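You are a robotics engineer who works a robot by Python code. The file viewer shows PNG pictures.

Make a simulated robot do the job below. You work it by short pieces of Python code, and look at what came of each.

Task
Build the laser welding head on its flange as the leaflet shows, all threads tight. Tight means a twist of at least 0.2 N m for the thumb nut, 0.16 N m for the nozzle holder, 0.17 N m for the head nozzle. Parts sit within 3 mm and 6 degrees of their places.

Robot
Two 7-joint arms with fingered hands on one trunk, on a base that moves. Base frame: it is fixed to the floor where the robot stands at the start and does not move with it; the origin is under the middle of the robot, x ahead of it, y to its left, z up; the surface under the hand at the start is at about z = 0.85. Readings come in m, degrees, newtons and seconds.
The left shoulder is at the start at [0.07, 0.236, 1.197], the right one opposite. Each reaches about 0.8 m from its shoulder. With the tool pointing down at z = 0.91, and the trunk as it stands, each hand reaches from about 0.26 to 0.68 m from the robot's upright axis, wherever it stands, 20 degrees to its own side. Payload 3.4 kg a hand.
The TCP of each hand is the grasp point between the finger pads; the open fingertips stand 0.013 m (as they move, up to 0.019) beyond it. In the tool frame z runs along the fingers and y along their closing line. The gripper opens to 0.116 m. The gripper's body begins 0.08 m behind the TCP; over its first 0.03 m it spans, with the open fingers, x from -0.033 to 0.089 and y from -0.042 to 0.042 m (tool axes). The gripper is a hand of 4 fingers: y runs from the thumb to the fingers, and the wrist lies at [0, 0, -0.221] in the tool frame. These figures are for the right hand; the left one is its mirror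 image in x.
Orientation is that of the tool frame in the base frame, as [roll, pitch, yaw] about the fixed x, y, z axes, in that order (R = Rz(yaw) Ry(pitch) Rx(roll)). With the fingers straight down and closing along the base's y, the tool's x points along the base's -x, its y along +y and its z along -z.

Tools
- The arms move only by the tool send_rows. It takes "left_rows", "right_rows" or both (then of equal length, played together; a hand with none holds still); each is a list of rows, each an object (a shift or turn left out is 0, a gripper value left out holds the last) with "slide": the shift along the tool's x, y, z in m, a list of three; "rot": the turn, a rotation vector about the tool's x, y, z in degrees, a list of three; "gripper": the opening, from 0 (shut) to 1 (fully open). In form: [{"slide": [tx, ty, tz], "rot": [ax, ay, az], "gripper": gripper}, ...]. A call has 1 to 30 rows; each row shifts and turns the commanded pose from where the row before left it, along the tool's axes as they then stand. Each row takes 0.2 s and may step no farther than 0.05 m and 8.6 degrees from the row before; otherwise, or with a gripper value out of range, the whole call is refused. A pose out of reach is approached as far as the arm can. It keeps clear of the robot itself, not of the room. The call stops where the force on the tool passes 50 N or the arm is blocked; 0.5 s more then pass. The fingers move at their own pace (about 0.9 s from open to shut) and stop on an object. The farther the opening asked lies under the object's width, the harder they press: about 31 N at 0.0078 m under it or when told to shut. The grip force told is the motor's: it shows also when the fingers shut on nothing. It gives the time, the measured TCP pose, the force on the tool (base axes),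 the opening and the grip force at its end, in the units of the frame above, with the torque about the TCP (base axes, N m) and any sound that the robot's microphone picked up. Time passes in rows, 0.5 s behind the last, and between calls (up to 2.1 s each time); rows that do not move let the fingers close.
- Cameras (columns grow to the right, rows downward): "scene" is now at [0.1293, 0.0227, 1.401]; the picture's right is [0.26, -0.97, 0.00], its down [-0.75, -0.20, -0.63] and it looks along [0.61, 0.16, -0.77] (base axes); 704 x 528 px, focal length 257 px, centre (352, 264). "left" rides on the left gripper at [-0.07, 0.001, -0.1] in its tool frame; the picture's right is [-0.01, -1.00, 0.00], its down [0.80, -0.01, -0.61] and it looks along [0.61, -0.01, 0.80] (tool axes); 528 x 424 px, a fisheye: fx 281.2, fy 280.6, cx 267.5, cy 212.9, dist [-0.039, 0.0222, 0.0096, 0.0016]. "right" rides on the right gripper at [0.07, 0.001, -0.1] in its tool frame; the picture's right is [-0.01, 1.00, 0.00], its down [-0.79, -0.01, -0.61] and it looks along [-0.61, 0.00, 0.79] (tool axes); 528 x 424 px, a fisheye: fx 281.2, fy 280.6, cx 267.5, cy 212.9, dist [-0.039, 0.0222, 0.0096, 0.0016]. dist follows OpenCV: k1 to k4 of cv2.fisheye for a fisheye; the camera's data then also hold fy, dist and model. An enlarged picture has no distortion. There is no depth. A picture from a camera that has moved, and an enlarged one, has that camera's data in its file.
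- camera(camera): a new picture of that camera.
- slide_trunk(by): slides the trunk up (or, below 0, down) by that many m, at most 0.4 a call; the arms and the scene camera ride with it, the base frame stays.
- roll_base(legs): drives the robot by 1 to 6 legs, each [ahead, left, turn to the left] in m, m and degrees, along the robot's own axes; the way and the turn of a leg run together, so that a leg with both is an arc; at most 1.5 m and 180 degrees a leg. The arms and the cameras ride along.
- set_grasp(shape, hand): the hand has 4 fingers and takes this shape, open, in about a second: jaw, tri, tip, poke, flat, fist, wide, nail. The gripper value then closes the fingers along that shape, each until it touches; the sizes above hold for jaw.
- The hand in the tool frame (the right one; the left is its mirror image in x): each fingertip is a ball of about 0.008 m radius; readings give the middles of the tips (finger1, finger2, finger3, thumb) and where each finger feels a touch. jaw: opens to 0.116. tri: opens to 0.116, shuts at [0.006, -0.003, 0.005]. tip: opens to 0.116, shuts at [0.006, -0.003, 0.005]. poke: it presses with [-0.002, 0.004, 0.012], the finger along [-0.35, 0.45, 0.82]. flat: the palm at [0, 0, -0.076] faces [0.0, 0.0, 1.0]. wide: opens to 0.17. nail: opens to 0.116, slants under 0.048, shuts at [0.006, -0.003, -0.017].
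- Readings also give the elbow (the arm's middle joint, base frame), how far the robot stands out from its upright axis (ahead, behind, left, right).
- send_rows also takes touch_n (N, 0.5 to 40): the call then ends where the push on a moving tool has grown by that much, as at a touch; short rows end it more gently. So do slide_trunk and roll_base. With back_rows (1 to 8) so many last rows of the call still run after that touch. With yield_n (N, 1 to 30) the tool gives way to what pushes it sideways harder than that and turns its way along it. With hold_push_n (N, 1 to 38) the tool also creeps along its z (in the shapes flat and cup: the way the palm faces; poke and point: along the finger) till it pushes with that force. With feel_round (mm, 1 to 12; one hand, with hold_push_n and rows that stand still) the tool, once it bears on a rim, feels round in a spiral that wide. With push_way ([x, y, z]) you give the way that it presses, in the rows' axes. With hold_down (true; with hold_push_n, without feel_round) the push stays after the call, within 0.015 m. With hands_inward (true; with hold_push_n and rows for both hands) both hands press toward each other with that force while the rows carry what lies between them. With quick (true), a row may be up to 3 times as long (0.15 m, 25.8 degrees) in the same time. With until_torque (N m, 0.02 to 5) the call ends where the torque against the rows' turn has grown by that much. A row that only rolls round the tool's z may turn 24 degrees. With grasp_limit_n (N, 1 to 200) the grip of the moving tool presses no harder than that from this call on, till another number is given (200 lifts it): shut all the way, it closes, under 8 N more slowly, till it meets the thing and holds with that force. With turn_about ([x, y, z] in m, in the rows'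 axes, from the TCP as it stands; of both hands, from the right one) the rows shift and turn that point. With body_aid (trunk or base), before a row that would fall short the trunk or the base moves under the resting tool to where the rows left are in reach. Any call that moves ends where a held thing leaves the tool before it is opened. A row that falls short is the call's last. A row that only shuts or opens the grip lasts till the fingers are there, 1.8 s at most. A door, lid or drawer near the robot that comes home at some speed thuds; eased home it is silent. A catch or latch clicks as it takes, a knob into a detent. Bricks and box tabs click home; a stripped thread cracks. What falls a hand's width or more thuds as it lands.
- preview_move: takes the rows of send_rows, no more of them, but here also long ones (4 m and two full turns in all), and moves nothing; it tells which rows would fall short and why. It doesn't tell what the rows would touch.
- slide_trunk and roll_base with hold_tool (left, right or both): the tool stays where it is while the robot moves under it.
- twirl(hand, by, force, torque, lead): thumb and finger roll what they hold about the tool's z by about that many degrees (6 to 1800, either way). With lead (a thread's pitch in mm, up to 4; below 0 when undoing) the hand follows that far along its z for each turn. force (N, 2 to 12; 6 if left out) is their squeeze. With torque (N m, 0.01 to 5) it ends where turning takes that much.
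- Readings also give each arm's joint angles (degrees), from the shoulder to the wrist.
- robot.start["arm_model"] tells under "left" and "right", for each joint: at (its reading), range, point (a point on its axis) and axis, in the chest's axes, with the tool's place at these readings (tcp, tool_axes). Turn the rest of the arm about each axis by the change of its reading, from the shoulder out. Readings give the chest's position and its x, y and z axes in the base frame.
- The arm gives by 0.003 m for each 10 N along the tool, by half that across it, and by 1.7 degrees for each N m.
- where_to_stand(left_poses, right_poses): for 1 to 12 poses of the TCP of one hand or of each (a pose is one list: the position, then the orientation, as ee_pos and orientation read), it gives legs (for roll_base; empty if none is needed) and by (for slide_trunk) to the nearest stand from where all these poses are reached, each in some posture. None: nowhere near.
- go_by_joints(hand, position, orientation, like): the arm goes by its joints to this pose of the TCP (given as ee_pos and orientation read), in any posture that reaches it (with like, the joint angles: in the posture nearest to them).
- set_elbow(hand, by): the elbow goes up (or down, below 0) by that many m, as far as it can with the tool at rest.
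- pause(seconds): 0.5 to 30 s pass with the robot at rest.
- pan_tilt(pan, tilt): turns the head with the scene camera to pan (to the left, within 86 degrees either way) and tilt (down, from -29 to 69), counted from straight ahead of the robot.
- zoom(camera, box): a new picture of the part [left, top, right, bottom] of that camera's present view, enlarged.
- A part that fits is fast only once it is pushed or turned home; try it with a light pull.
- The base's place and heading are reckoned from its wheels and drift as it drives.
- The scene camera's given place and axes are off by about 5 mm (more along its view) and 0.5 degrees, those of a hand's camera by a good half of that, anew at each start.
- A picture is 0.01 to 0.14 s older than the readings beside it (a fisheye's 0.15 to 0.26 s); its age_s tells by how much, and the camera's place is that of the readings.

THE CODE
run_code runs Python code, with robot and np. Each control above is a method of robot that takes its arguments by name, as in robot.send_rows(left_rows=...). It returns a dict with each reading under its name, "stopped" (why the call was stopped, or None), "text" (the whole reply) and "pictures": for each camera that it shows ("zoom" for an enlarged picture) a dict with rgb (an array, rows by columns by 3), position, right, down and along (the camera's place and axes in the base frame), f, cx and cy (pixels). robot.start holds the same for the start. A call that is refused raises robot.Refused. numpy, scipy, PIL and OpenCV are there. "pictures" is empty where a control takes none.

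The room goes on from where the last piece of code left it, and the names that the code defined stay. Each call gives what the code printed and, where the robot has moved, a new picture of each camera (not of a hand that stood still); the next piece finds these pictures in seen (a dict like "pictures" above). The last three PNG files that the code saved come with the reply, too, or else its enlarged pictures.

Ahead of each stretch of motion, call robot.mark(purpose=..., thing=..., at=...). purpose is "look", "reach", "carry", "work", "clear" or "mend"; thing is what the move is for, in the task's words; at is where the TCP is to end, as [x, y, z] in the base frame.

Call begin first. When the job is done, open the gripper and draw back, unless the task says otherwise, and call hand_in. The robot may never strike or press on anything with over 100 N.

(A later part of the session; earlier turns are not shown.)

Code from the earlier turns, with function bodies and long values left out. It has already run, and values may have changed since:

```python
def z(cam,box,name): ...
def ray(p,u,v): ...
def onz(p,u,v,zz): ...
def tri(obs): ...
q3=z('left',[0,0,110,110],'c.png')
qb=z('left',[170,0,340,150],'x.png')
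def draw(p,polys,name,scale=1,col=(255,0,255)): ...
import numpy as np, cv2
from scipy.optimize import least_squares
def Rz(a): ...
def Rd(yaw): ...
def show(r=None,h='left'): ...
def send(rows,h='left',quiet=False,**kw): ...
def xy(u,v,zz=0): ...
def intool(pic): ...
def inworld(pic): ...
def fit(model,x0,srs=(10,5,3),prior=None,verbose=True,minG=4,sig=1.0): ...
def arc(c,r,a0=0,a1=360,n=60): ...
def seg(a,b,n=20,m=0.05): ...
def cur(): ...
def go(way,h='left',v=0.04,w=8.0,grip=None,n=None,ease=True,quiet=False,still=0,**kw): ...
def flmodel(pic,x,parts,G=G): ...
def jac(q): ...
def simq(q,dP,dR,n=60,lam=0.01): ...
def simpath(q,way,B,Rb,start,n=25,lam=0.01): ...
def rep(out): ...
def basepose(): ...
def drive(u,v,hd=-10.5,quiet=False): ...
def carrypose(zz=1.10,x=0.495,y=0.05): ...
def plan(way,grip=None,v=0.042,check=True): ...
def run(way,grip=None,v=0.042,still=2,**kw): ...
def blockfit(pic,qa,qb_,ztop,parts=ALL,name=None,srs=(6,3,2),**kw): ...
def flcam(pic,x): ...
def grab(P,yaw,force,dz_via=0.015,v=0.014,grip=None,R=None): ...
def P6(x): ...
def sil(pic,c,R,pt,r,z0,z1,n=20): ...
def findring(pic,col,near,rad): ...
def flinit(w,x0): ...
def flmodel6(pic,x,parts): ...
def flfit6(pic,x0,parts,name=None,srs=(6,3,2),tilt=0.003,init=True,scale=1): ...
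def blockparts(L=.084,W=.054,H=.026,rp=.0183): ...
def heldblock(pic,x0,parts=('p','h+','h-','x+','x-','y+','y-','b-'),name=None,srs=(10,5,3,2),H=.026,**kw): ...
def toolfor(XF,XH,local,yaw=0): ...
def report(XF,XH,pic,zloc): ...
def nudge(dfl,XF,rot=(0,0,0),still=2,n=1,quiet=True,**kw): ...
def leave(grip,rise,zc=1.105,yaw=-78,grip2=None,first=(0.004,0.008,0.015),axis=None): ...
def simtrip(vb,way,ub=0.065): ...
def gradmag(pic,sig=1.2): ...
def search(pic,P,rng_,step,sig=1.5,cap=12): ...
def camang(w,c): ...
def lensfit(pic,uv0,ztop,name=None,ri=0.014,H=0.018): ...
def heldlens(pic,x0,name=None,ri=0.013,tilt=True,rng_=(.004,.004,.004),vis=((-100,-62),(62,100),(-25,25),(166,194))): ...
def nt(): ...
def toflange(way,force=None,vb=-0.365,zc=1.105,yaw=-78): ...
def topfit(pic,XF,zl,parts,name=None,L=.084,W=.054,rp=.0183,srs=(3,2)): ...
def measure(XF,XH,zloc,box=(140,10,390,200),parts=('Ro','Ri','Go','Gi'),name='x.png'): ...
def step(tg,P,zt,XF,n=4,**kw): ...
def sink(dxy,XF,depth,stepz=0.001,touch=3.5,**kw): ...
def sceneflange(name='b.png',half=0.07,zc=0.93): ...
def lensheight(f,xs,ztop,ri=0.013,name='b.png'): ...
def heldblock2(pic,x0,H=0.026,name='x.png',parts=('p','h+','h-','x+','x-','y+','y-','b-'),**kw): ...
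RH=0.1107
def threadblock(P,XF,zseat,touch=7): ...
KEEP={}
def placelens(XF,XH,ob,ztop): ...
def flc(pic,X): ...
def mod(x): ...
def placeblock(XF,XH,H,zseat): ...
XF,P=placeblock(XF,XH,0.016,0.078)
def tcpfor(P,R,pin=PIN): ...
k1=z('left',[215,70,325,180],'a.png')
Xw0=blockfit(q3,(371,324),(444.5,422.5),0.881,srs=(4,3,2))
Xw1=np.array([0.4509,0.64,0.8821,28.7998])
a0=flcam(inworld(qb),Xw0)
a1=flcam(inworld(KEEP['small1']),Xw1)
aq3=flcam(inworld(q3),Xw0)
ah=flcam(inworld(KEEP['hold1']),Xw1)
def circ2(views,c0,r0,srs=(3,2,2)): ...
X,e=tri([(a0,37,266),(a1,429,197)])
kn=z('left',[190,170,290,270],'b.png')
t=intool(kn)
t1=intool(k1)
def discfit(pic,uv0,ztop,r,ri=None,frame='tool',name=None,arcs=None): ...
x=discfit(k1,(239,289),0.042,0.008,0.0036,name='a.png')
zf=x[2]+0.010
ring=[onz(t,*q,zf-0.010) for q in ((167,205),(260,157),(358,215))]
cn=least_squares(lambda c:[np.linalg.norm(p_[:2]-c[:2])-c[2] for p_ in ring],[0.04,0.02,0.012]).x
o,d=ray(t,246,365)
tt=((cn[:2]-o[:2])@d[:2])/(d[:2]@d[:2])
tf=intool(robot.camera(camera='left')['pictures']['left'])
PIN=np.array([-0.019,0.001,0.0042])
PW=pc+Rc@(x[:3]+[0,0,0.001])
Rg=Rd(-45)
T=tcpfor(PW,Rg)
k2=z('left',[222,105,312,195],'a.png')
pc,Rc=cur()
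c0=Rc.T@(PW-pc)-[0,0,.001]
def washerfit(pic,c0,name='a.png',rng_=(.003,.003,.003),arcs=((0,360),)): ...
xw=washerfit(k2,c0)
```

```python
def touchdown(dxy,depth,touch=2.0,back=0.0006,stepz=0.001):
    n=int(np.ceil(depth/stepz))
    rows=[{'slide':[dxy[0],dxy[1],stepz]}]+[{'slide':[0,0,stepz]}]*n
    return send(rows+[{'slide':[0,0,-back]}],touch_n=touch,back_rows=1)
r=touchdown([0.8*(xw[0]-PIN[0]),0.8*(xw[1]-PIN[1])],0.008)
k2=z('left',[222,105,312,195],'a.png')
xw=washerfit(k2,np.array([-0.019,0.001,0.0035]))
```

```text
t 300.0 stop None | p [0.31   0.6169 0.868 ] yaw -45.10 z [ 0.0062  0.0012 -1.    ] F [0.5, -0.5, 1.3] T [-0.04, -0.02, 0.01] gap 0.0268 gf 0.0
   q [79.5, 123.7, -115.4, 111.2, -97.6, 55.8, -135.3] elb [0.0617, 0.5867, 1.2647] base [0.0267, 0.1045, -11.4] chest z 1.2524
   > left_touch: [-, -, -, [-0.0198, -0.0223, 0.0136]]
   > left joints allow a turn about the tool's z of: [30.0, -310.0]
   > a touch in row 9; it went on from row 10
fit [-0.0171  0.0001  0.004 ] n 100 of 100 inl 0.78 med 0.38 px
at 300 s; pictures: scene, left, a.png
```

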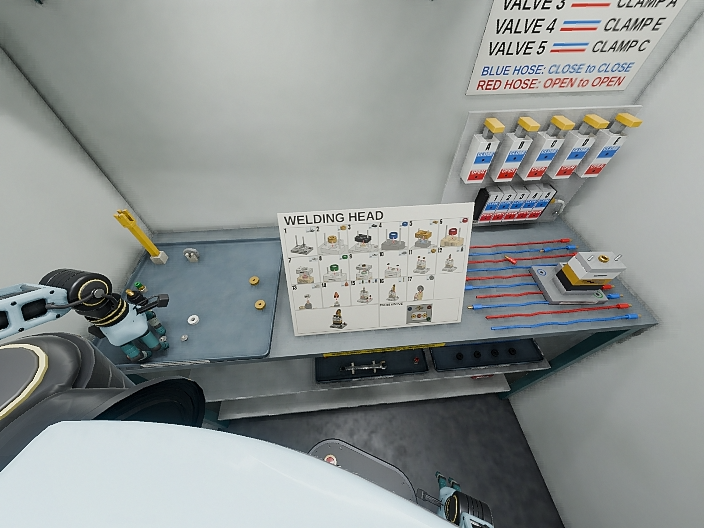

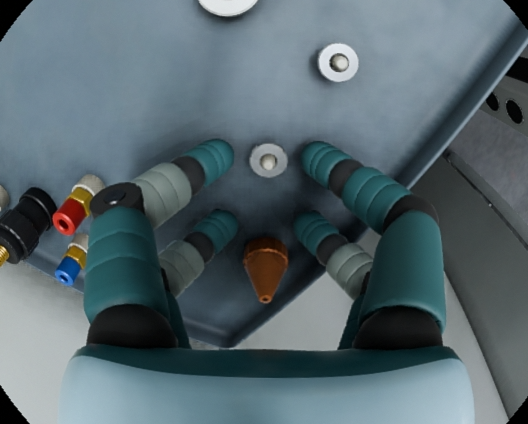

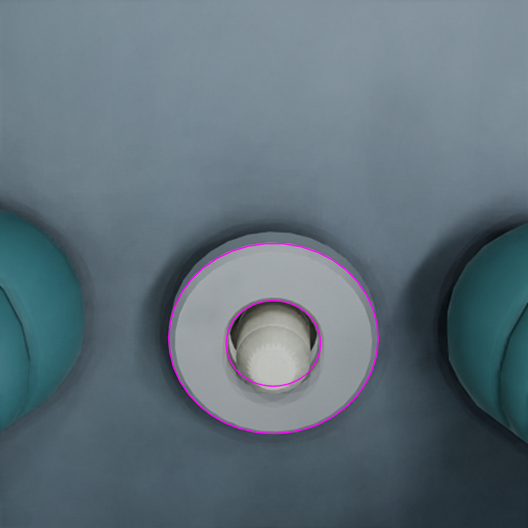

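```python
r=send([{'slide':[0.0016,-0.0006,-0.0004]},{},{}],quiet=True)
k2=z('left',[222,105,312,195],'b.png');xw=washerfit(k2,np.array([-0.019,0.001,0.0038]),'b.png')
if abs(xw[0]+0.019)<0.0011:
    r=send([{'gripper':0.0},{},{}],grasp_limit_n=5);print(r['left_fingertips'])
    k3=z('left',[222,105,312,195],'a.png')
```

```text
fit [-0.0184  0.0003  0.0037] n 100 of 100 inl 0.77 med 0.44 px
t 301.9 stop None | p [0.3089 0.6185 0.8683] yaw -45.10 z [ 0.0074 -0.     -1.    ] F [0.5, -0.7, 2.1] T [-0.08, -0.01, -0.04] gap 0.0086 gf 0.1
   q [79.5, 123.9, -115.5, 111.0, -97.2, 55.7, -136.0] elb [0.0546, 0.5842, 1.2653] base [0.0267, 0.1045, -11.4] chest z 1.2524
   > left_mean force: [-0.18, -0.2, 2.67]
   > left_touch: [[-0.0179, 0.012, 0.0089], -, -, [-0.0185, -0.0117, 0.0106]]
   > right_mean force: [-0.13, 0.3, -0.04]
   > left joints allow a turn about the tool's z of: [30.0, -310.0]
[[-0.0192, 0.0151, 0.0047], [0.0191, 0.0107, 0.0041], [0.0189, -0.0104, 0.004], [-0.0179, -0.0132, 0.0048]]
at 302 s; pictures: scene, left, b.png, a.png
```

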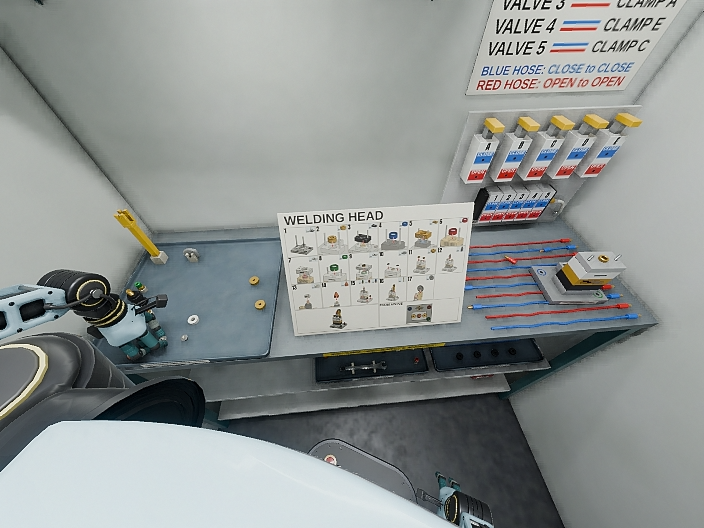

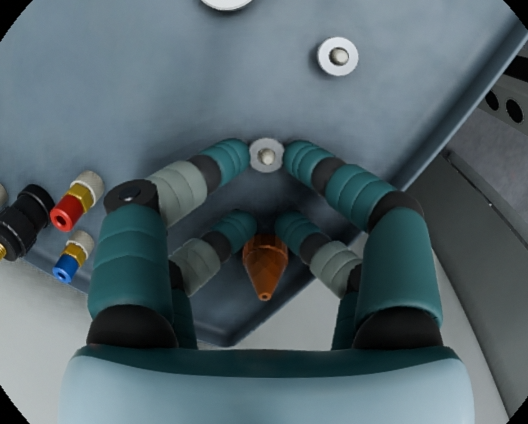

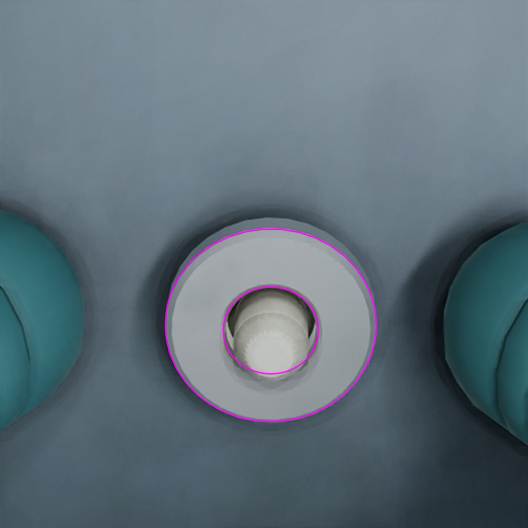

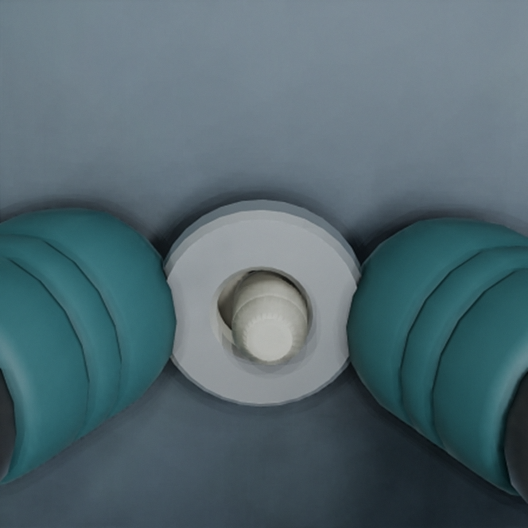

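```python
robot.mark(purpose='carry',thing='first washer (step 10)',at=[0.309,0.618,0.905])
r=send([{'slide':[0,0,-0.0008]},{},{},{}]);print(r['left_fingertips'])
if r['left_gripper_force']>2:
    r=send([{'slide':[0,0,-d]} for d in (0.002,0.003,0.004,0.006,0.008,0.008,0.006)]+[{},{}]);print(r['left_fingertips'])
k3=z('left',[222,105,312,195],'a.png')
```

```text
t 302.8 stop None | p [0.307  0.6193 0.8674] yaw -45.10 z [ 0.0062  0.0012 -1.    ] F [0.4, -0.1, -0.5] T [-0.03, 0.0, 0.01] gap 0.0056 gf 5.3
   q [79.3, 124.1, -115.3, 111.3, -97.4, 55.7, -135.8] elb [0.0546, 0.5842, 1.2653] base [0.0267, 0.1045, -11.4] chest z 1.2524
   > left_mean force: [0.2, -0.19, 0.22]
   > left_touch: [[-0.0191, 0.0078, 0.0057], -, -, [-0.0186, -0.0065, 0.0053]]
   > right_mean force: [0.16, 0.06, -0.32]
   > left joints allow a turn about the tool's z of: [30.0, -310.0]
[[-0.0188, 0.0137, 0.0049], [0.0185, 0.0053, 0.0032], [0.0191, -0.006, 0.0036], [-0.0181, -0.0128, 0.0056]]
t 304.7 stop None | p [0.3079 0.6188 0.9056] yaw -45.10 z [ 0.0062  0.0012 -1.    ] F [-1.6, 0.3, 0.4] T [-0.01, 0.01, -0.01] gap 0.0056 gf 5.2
   q [77.5, 128.1, -107.7, 114.9, -94.8, 61.4, -137.0] elb [0.0399, 0.5827, 1.2742] base [0.0267, 0.1045, -11.4] chest z 1.2524
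   > left_mean force: [-0.42, -0.48, 0.02]
   > left_touch: [[-0.0189, 0.0082, 0.0048], -, -, [-0.0178, -0.0075, 0.0054]]
   > right_mean force: [0.13, 0.1, 0.22]
   > left joints allow a turn about the tool's z of: [30.0, -310.0]
[[-0.0188, 0.0137, 0.0049], [0.0185, 0.0053, 0.0032], [0.0191, -0.006, 0.0036], [-0.0181, -0.0128, 0.0056]]
at 305 s; pictures: scene, left, a.png
```

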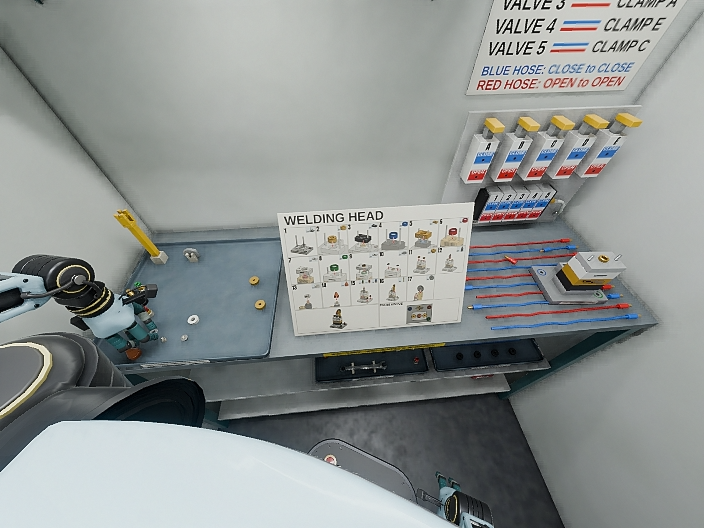

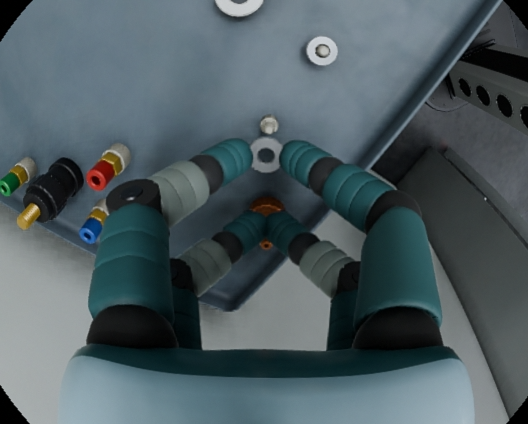

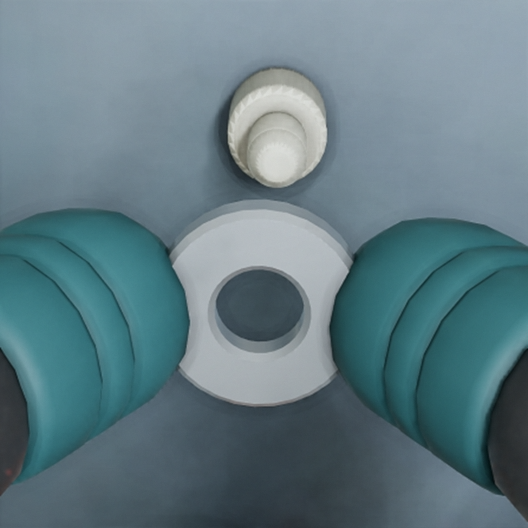

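```python
robot.mark(purpose='carry',thing='first washer (step 10)',at=[0.65,-0.36,1.01])
p,R=cur()
r=toflange([(p+[0,0,0.04],R),(xy(0.505,0.26,1.07),Rd(-55))],zc=1.11)
k3=z('left',[222,105,312,195],'a.png')
hB=z('left',[170,0,340,140],'x.png')
XF=flfit6(hB,XF,['Ro','Ri','Gi'],'x.png')
```

```text
q end [ 93.  20. -80.  83. -88. 102. -93.] q2max 132 q1min 77 q4max 134 q5min -95 q6max 102 q7 -139..-84 elbow vmax 0.551 err 0.0000 leaf 0.049
   18 every row is in reach
t 309.7 stop None | p [0.5202 0.0579 1.1086] yaw -77.70 z [-0.0085 -0.0019 -1.    ] F [0.0, -0.7, 0.7] T [0.02, 0.02, 0.0] gap 0.0056 gf 5.3
   q [92.0, 20.2, -78.7, 83.5, -89.0, 102.1, -92.9] elb [0.4155, 0.3394, 1.2676] base [0.0267, 0.1045, -11.4] chest z 1.252
   > left_touch: [[-0.0187, 0.0085, 0.0043], -, -, [-0.0187, -0.0066, 0.0046]]
   > left joints allow a turn about the tool's z of: [70.0, -260.0]
   cam-pose [0.5183 0.0587 1.1089] yaw -77.73 z [-0.0089 -0.0029 -1.    ]
base [ 0.0581 -0.35  ] -12.3 stop None t 312.9 []
t 312.9 stop None | p [ 0.6428 -0.3777  1.1079] yaw -78.60 z [-0.0072  0.0003 -1.    ] F [0.5, 0.2, 1.0] T [-0.01, 0.0, 0.0] gap 0.0056 gf 5.2
   q [92.0, 20.2, -78.8, 83.4, -89.1, 102.1, -92.9] elb [0.5424, -0.0976, 1.2661] base [0.1467, -0.323, -12.3] chest z 1.252
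   > left_touch: [[-0.0187, 0.0082, 0.0052], -, -, [-0.0185, -0.0074, 0.0049]]
fit [  0.6612  -0.4081   0.8891 100.9473   0.       0.    ] n 126 of 120 inl 1.00 med 0.02 px
at 313 s; pictures: scene, right, left, a.png, x.png
```

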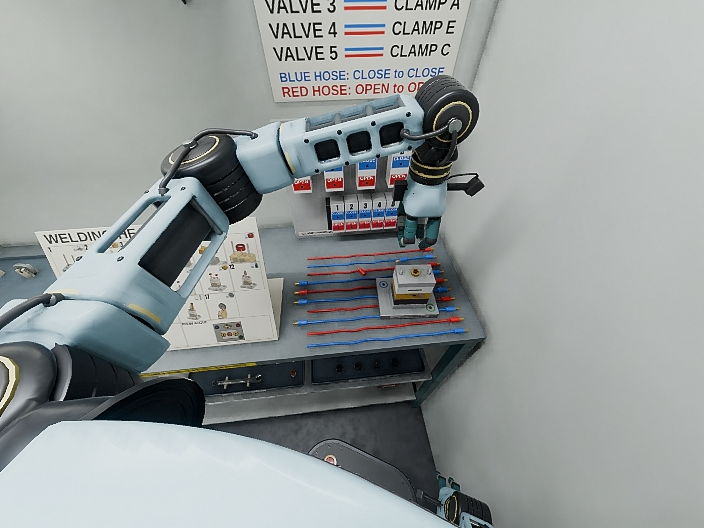

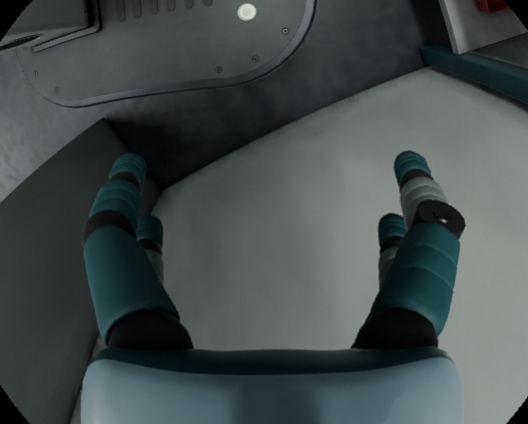

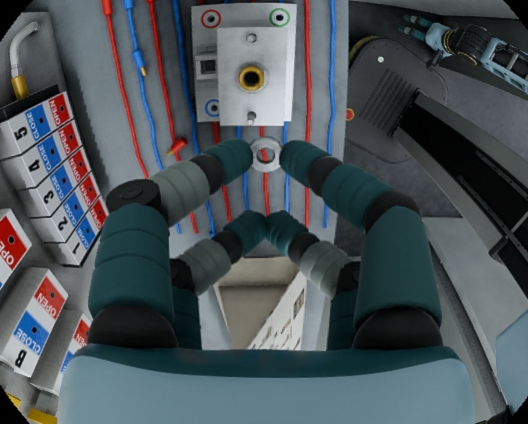

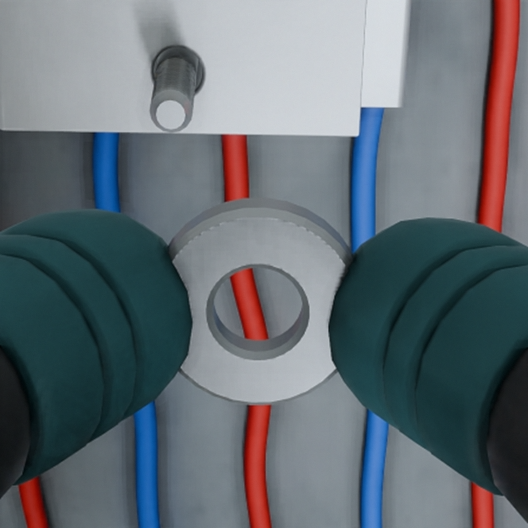

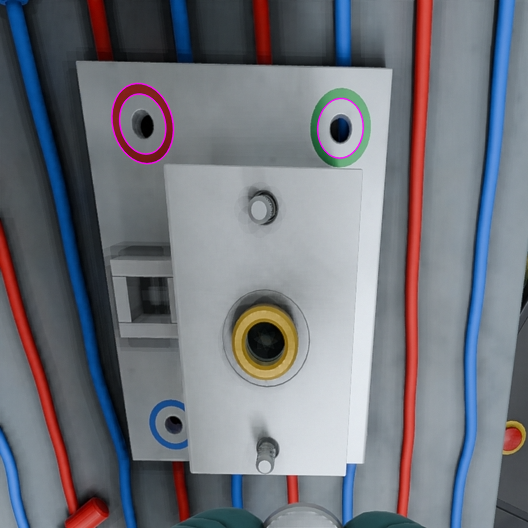

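```python
def heldwasher(pic,x0=(-0.019,0.0008,0.004),name='a.png'):
    t=intool(pic)
    def cv_(x):
        c,R=P6([*x[:3],0,x[3],x[4]])
        return [P@R.T+c for P in (arc([0,0,0],x[5],n=50),arc([0,0,.0003],.008,-45,45,20),arc([0,0,.0003],.008,140,220,20),arc([0,0,.002],.008,140,220,20))]
    x0=[*x0,0,0,0.0039];d=search(t,np.concatenate(cv_(x0)),(.002,.002,0),(.0001,.0001,1));x0[:3]=np.array(x0[:3])+d
    x=fit(lambda x:[(t,P) for P in cv_(x)],x0,srs=(4,3,2),minG=1,prior=[1,1,.0005,.03,.03,.0002])
    draw(t,cv_(x),name,1);return np.array([*x[:3],0,x[3],x[4]])
XH=heldwasher(k3);print(np.degrees(XH[4:]))
b=flc(hB,XF)
def mod(x):
    R=Rz(x[3]);c=np.array(x[:3])
    return [(b,P@R.T+c) for P in (arc([0,0,0],.0133),seg([-.04,.027,0],[.04,.027,0]),seg([-.04,-.027,0],[.04,-.027,0]),seg([-.042,-.025,0],[-.042,.025,0]),seg([.042,-.025,0],[.042,.025,0]))]
TP=fit(mod,[-0.0005,0.0003,0.094,0],srs=(4,3,2),minG=1)
for s_,q in ((-1,(260,210)),(1,(265,466))):
    c=onz(b,*q,RH);print(s_,fit(lambda x:[(b,arc([x[0],x[1],RH],.002,n=24))],c[:2],srs=(3,2),minG=1,verbose=False))
bs=fit(lambda x:[(b,arc([TP[0],TP[1],x[0]],x[1])),(b,arc([TP[0],TP[1],x[0]],x[2]))],[0.101,0.0088,0.007],srs=(2,2),minG=1)
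draw(b,[m[1] for m in mod(TP)]+[arc([TP[0],TP[1],bs[0]],k) for k in bs[1:]],'b.png',2)
```

```text
fit [-0.0204  0.0014  0.0028 -0.0071 -0.0335  0.0039] n 116 of 110 inl 0.79 med 0.40 px
[-0.4071 -1.9198]
fit [-0.0009  0.0005  0.0944 -0.1075] n 140 of 140 inl 0.82 med 0.29 px
-1 [-0.0337 -0.    ]
1 [ 0.0327 -0.    ]
fit [0.1023 0.009  0.007 ] n 120 of 120 inl 1.00 med 0.34 px
at 313 s; pictures: a.png, b.png
```

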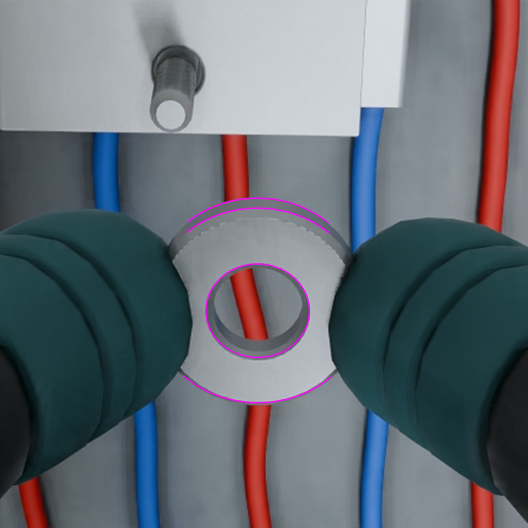

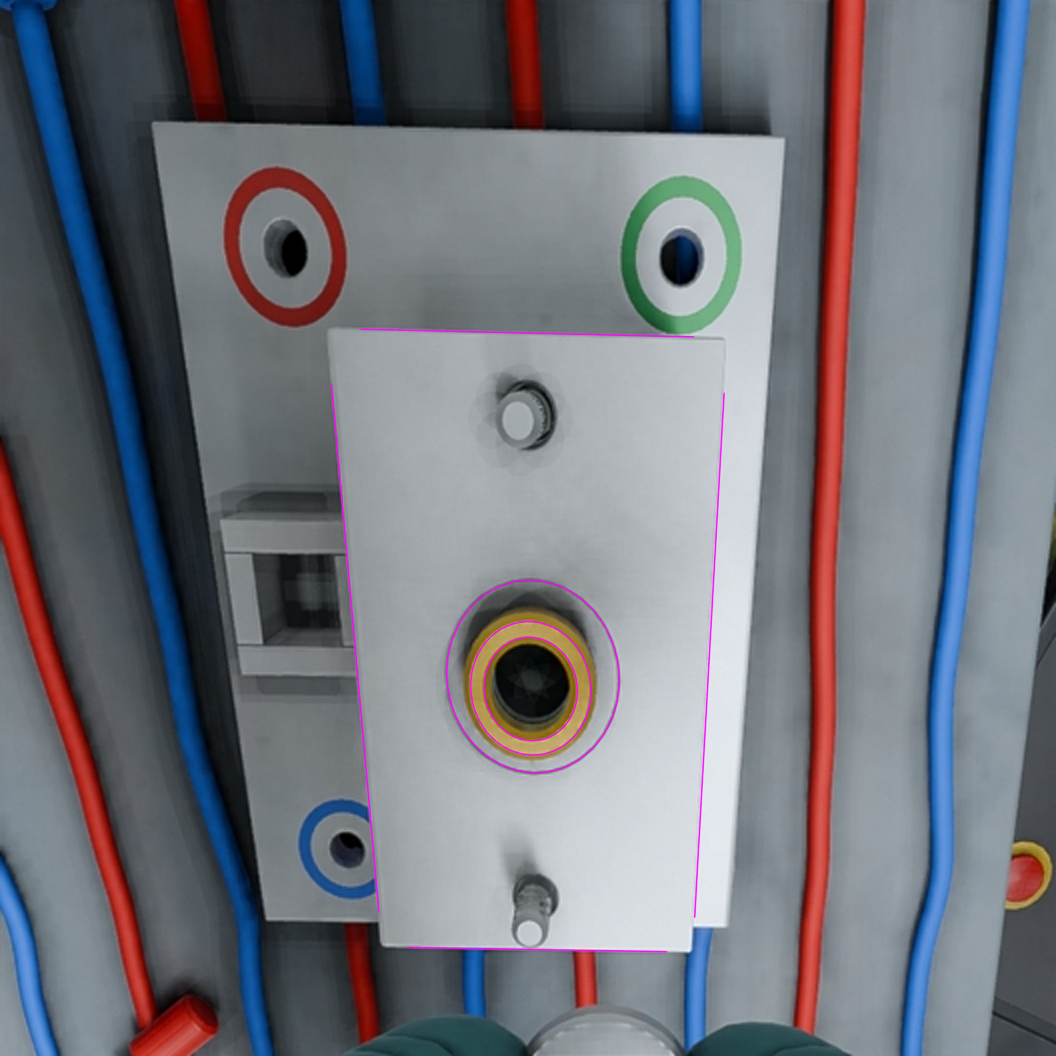

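```python
TPc=np.array([-0.0004,0.0005,0.094])
def TPART(k):
    D={'seam':arc([0,0,0],.0133),'bo':arc([0,0,.008],.009),'bi':arc([0,0,.008],.007),
       'ty+':seg([-.04,.027,0],[.02,.027,0]),'ty-':seg([-.04,-.027,0],[.02,-.027,0]),'tx-':seg([-.042,-.025,0],[-.042,.025,0]),'tx+':seg([.042,-.025,0],[.042,.025,0])}
    return ('pl',D[k]+TPc)
def flsearch(pic,x0,parts,name='x.png',rng_=(.004,.004,.003),scale=1):
    w=inworld(pic) if pic['rgb'].shape[1]==528 else pic
    x0=np.array([*x0[:4],0,0],float)
    Pts=np.concatenate([m[1][::2] for m in flmodel6(w,x0,parts)])
    x0[:3]+=search(w,Pts,rng_,(.0003,.0003,.001),sig=1.5)
    return flfit6(pic,x0,parts,name,srs=(4,3,2),init=False,scale=scale)
def measure2(XF,XH,zloc,parts,box=(160,0,370,190),name='x.png',**kw):
    h=z('left',list(box),name);X=flsearch(h,XF,parts,name,**kw)
    P,e=report(X,XH,h,zloc);return X,P,e,h
XHn=XH.copy();XHn[4:6]=0
robot.mark(purpose='carry',thing='first washer (step 10)',at=toolfor(XF,XHn,[0.033,0,0.103])[0].tolist())
r=go([toolfor(XF,XHn,[0.033,0,RH+0.06]),toolfor(XF,XHn,[0.033,0,RH+0.016])],v=0.012,still=2)
PT=[TPART('seam'),TPART('bo'),TPART('bi'),TPART('ty+'),TPART('ty-')]
XF,P,e,h=measure2(XF,XH,0.002,PT,scale=2)
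```

```text
t 315.3 stop None | p [ 0.6496 -0.3546  1.0208] yaw -79.00 z [-0.0034 -0.0007 -1.    ] F [0.7, -0.5, -0.3] T [-0.03, 0.0, 0.0] gap 0.0056 gf 4.9
   q [83.7, 25.8, -83.7, 88.4, -95.8, 93.3, -94.8] elb [0.5373, -0.0684, 1.2276] base [0.1468, -0.323, -12.3] chest z 1.2528
   > left_mean force: [0.13, -0.02, -0.37]
   > left_touch: [[-0.0192, 0.0077, 0.0054], -, -, [-0.0177, -0.0063, 0.0061]]
   > right_mean force: [-0.38, 0.46, 0.06]
   > left joints allow a turn about the tool's z of: [70.0, -270.0]
   cam-pose [ 0.6486 -0.3556  1.0203] yaw -79.08 z [-0.0023 -0.0023 -1.    ]
fit [  0.6607  -0.4044   0.8895 100.528    0.0319   0.0001] n 226 of 220 inl 0.92 med 0.24 px
  part in flange frame (mm) [ 33.66   0.72 125.  ] rot [0.08 3.82 0.41]
at 315 s; pictures: scene, left, x.png
```

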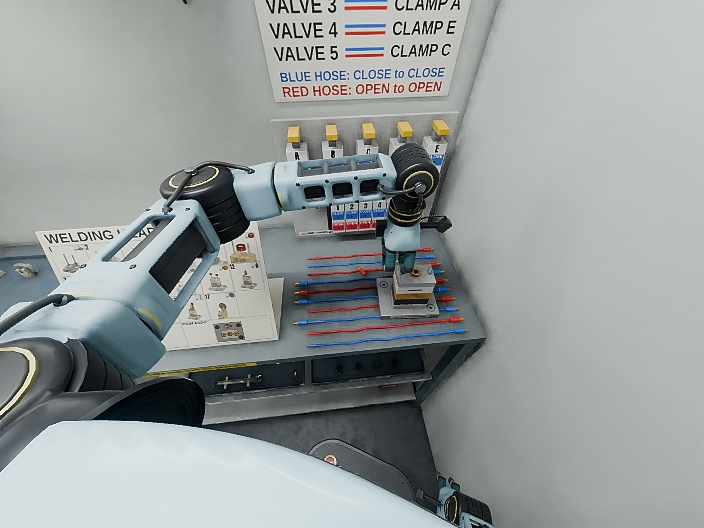

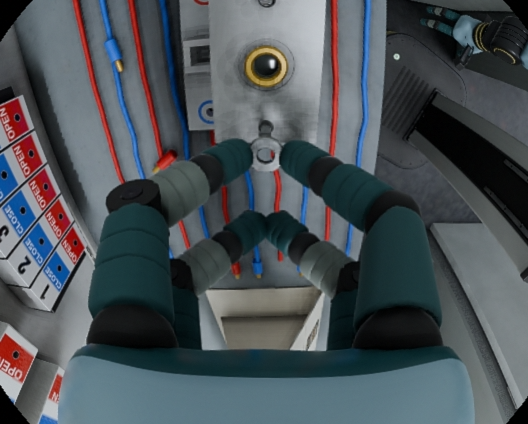

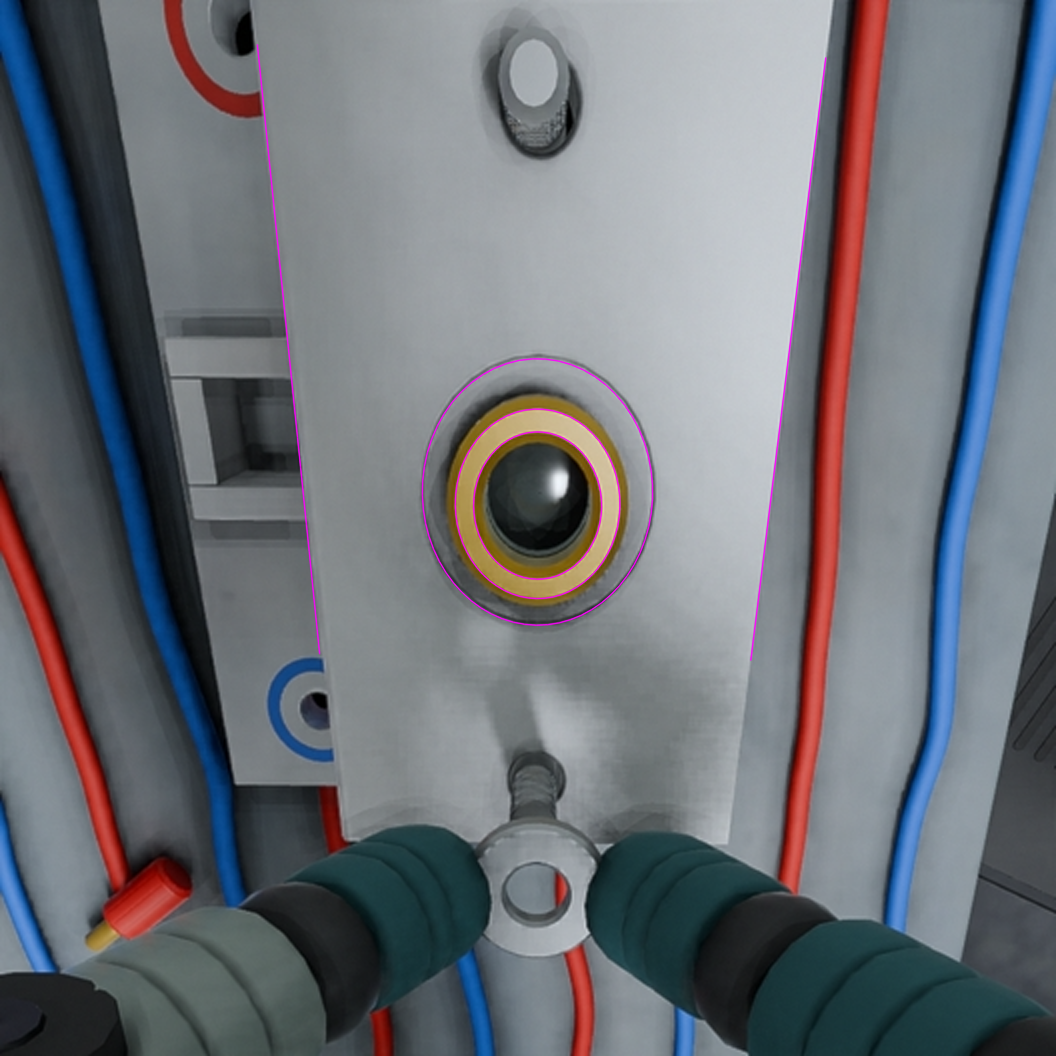

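```python
def flfit6(pic,x0,parts,name=None,srs=(6,3,2),tilt=None,init=True,scale=1):
    w=inworld(pic) if pic['rgb'].shape[1]==528 else pic
    x=flinit(w,np.array(x0,float)) if init else np.array(x0[:4],float)
    mod=lambda x:flmodel6(w,[*x,0,0],parts)
    x=fit(mod,x,srs=srs,minG=1.5)
    if name: draw(w,[m[1] for m in mod(x)],name,scale)
    return np.array([*x,0,0])
XF=flsearch(h,[0.6612,-0.4081,0.8891,100.95],PT+[('tip',-1)],'x.png')
P,e=report(XF,XH,h,0.002)
```

```text
fit [  0.6607  -0.4077   0.8896 100.8309] n 244 of 244 inl 0.88 med 0.30 px
  part in flange frame (mm) [ 32.99   0.7  125.85] rot [-0.25  2.02  0.09]
at 315 s; pictures: x.png
```

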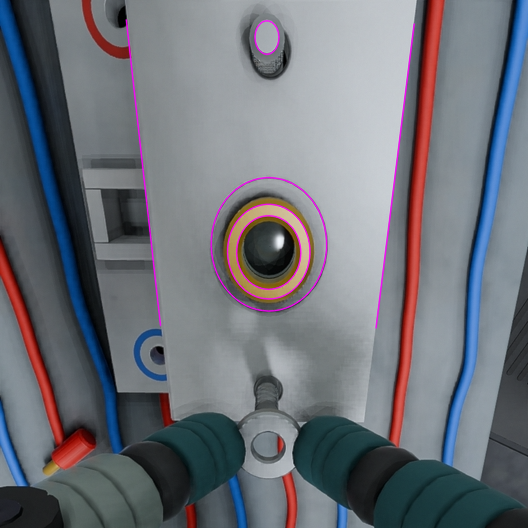

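```python
tg=np.array([0.033,0])
r=step(tg+0.25*(P[:2]-tg),P,RH+0.0025,XF,n=5)
XF,P,e,h=measure2(XF,XH,0.002,PT+[('tip',-1)])
k3=z('left',[232,115,302,185],'a.png');b=flc(k3,XF);draw(b,[arc([0.033,0,RH],.002),arc([0.033,0,RH-.002],.003)],'a.png')
```

```text
fit [  0.6607  -0.4084   0.8891 100.7917] n 239 of 244 inl 0.90 med 0.28 px
  part in flange frame (mm) [ 33.06  -0.19 111.87] rot [-0.44  1.95  0.14]
at 317 s; pictures: scene, left, x.png, a.png
```

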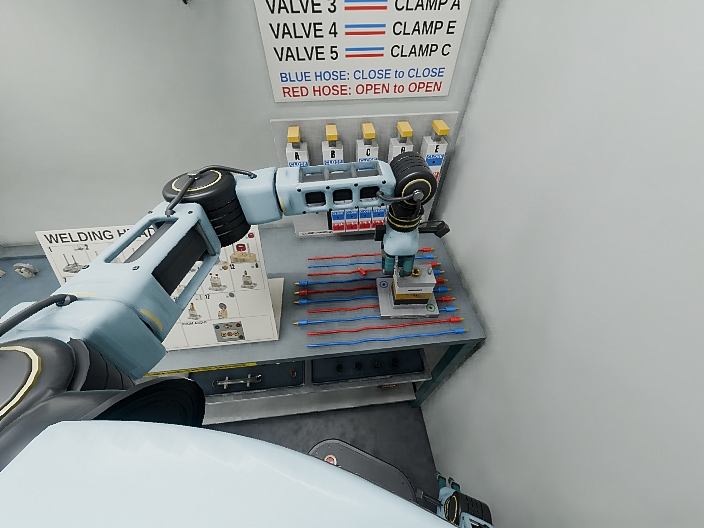

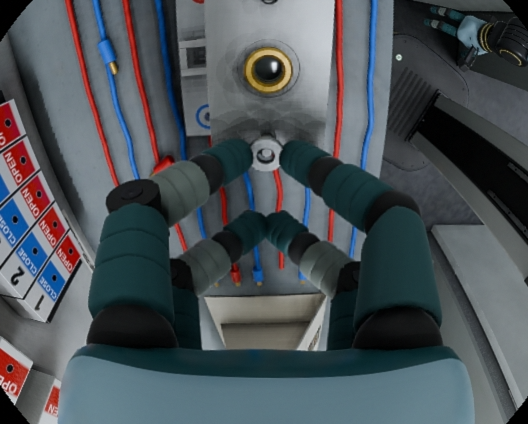

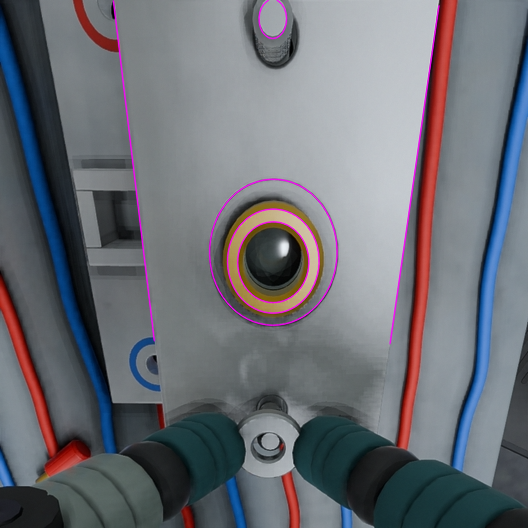

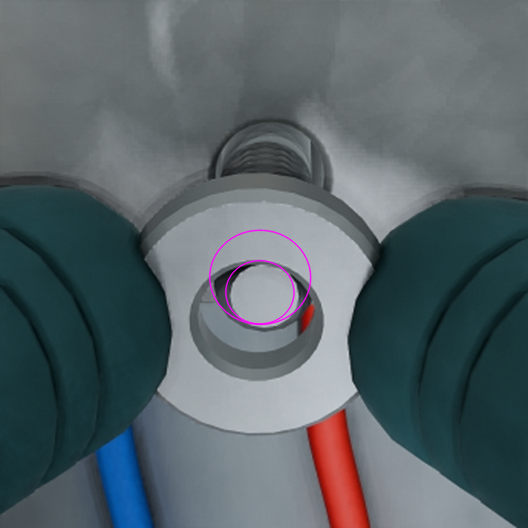

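```python
r=sink([0,0.0003],XF,0.012,stepz=0.0012,touch=2.0)
XF,P,e,h=measure2(XF,XH,0.002,PT)
k3=z('left',[232,115,302,185],'a.png')
```

```text
t 319.4 stop stopped in row 10 (left hand): the force on the tool changed by as much as was asked; the commanded pose now lies on the row's line, as far along as the tool got | p [ 0.6497 -0.3543  0.9991] yaw -79.00 z [-0.0017 -0.0003 -1.    ] F [0.5, -1.0, -0.4] T [0.05, 0.02, 0.01] gap 0.0056 gf 5.1
   q [81.8, 25.9, -84.9, 88.1, -97.4, 91.2, -95.1] elb [0.5383, -0.0693, 1.2189] base [0.1468, -0.323, -12.3] chest z 1.2528
   > left_touch: [[-0.0201, 0.008, 0.0048], -, -, [-0.018, -0.0072, 0.0053]]
   > left joints allow a turn about the tool's z of: [70.0, -270.0]
   > stopped in row 10 (left hand): the force on the tool changed by as much as was asked; the commanded pose now lies on the row's line, as far along as the tool got
fit [  0.6614  -0.4076   0.8903 100.751 ] n 218 of 220 inl 0.90 med 0.26 px
  part in flange frame (mm) [ 33.35   0.44 103.45] rot [-0.31  1.99  0.2 ]
at 319 s; pictures: scene, left, x.png, a.png
```

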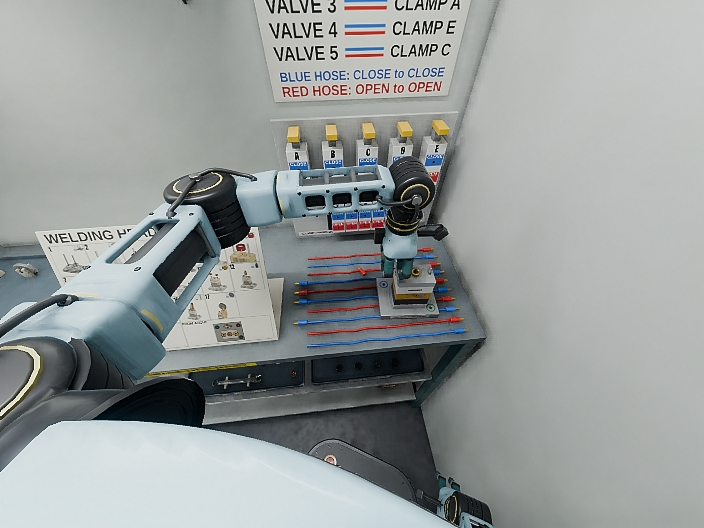

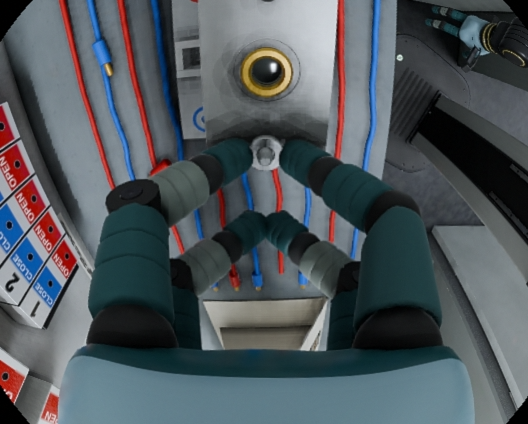

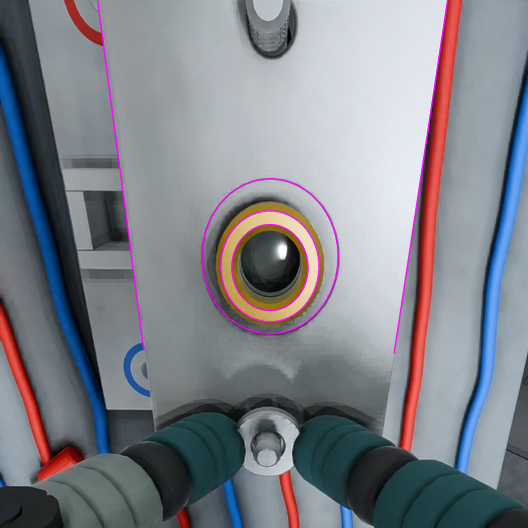

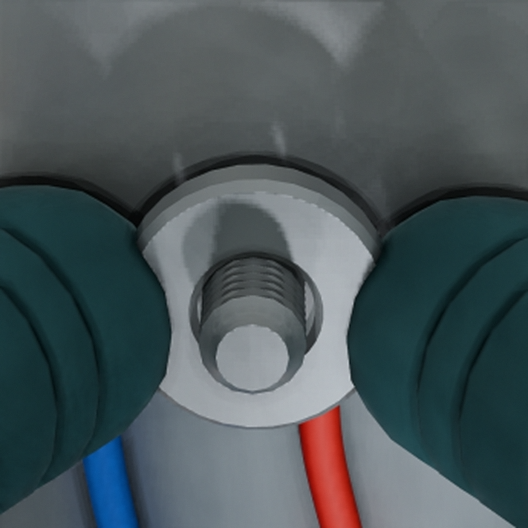

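```python
import inspect
robot.mark(purpose='clear',thing='first washer',at=carrypose(1.11,0.49,0.05).tolist())
r=leave(0.2,0.04,grip2=0.21,zc=1.11)
print(r['text'])
```

```text
t 322.6 stop None | p [ 0.6356 -0.3792  1.1098] yaw -78.00 z [ 0.  0. -1.] F [0.6, 0.3, -0.4] T [0.01, -0.02, 0.01] gap 0.023 gf 0.0
   q [91.9, 20.7, -78.5, 85.7, -89.2, 102.2, -90.6] elb [0.5414, -0.0928, 1.2653] base [0.1468, -0.323, -12.3] chest z 1.2528
   > left joints allow a turn about the tool's z of: [80.0, -260.0]
time: 322.6
left_ee_pos: [0.6356, -0.3792, 1.1098]
left_orientation: [180.0, 0.0, 102.0]
left_force: [0.6, 0.3, -0.4]
left_wrist_torque: [0.01, -0.02, 0.01]
left_finger_gap: 0.023
left_gripper_force: 0.0
left_shape: tip
left_fingertips: [[-0.0185, 0.0199, 0.0057], [0.0186, 0.02, 0.0053], [0.019, -0.0201, 0.005], [-0.0184, -0.0205, 0.0042]]
left_joint angles: [91.9, 20.7, -78.5, 85.7, -89.2, 102.2, -90.6]
left_elbow: [0.5414, -0.0928, 1.2653]
right_ee_pos: [0.2591, -0.5745, 0.4838]
right_orientation: [179.9, -0.1, 78.1]
right_force: [0.3, 0.6, -0.3]
right_wrist_torque: [0.01, -0.02, -0.03]
right_finger_gap: 0.1158
right_gripper_force: 0.1
right_shape: jaw
right_fingertips: [[0.0192, 0.0667, 0.0042], [-0.0187, 0.0666, 0.0044], [-0.0187, -0.0661, 0.0051], [0.0182, -0.0659, 0.0052]]
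right_joint angles: [-15.1, -1.6, 0.2, 46.2, -2.6, -31.0, 1.4]
right_elbow: [0.1296, -0.5528, 0.9802]
left joints allow a turn about the tool's z of: [80.0, -260.0]
trunk travel left (down, up): [-0.759, 0.181]
robot x, y, heading: [0.1468, -0.323, -12.3]
stands out: [0.552, 0.263, 0.374, 0.29]
chest position: [0.1498, -0.3237, 1.2528]
chest axes: [[0.9776, -0.2103, -0.0018], [0.2103, 0.9776, 0.0002], [0.0017, -0.0005, 1.0]]
head pan, tilt: [22.1, 50.0]
at 323 s; pictures: scene, left
```

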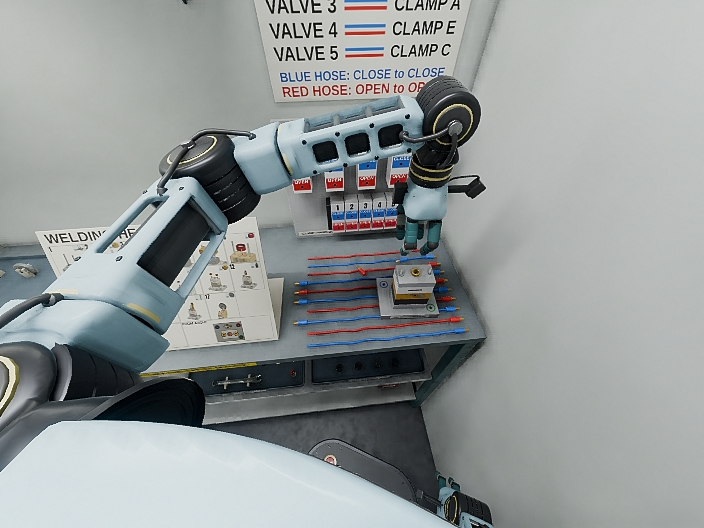

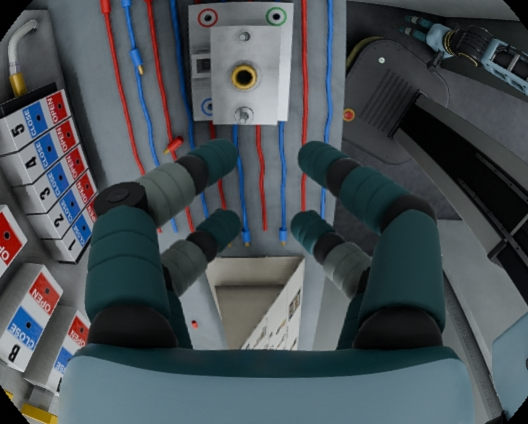

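```python
h=z('left',[190,10,300,140],'a.png')
h2=z('scene',[370,240,460,330],'b.png')
print(XF)
```

```text
[  0.6615  -0.4076   0.8903 100.751    0.       0.    ]
at 323 s; pictures: a.png, b.png
```

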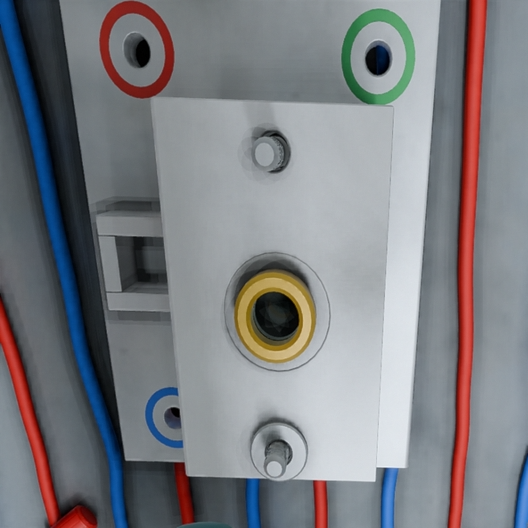

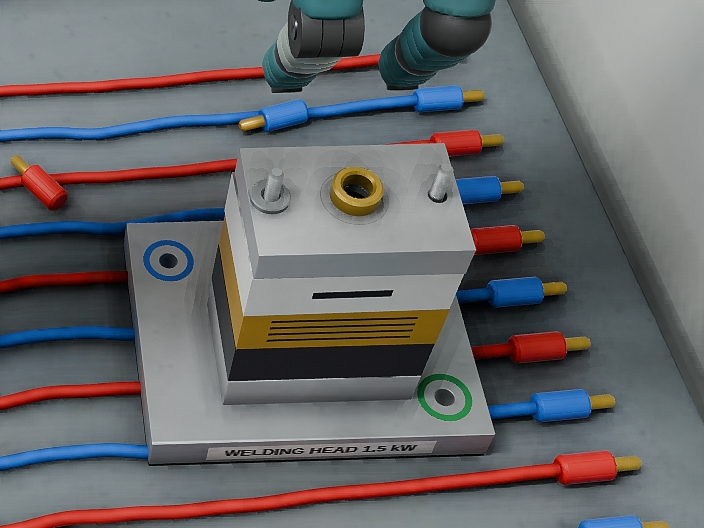

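```python
robot.mark(purpose='reach',thing='second washer',at=[0.336,0.556,0.865])
r=drive(0.052,0.11);show(r)
h2=z('scene',[130,200,400,400],'b.png')
```

```text
base [0.0565 0.0926] -10.1 stop None t 326.0 []
t 326.0 stop None | p [0.5202 0.0705 1.1091] yaw -76.00 z [ 0.0021 -0.0013 -1.    ] F [-0.1, -0.8, 0.7] T [0.0, 0.02, 0.03] gap 0.023 gf 0.1
   q [91.9, 20.7, -78.5, 85.7, -89.2, 102.2, -90.6] elb [0.4126, 0.3505, 1.2669] base [0.0306, 0.1041, -10.1] chest z 1.2522
at 326 s; pictures: scene, right, left, b.png
```

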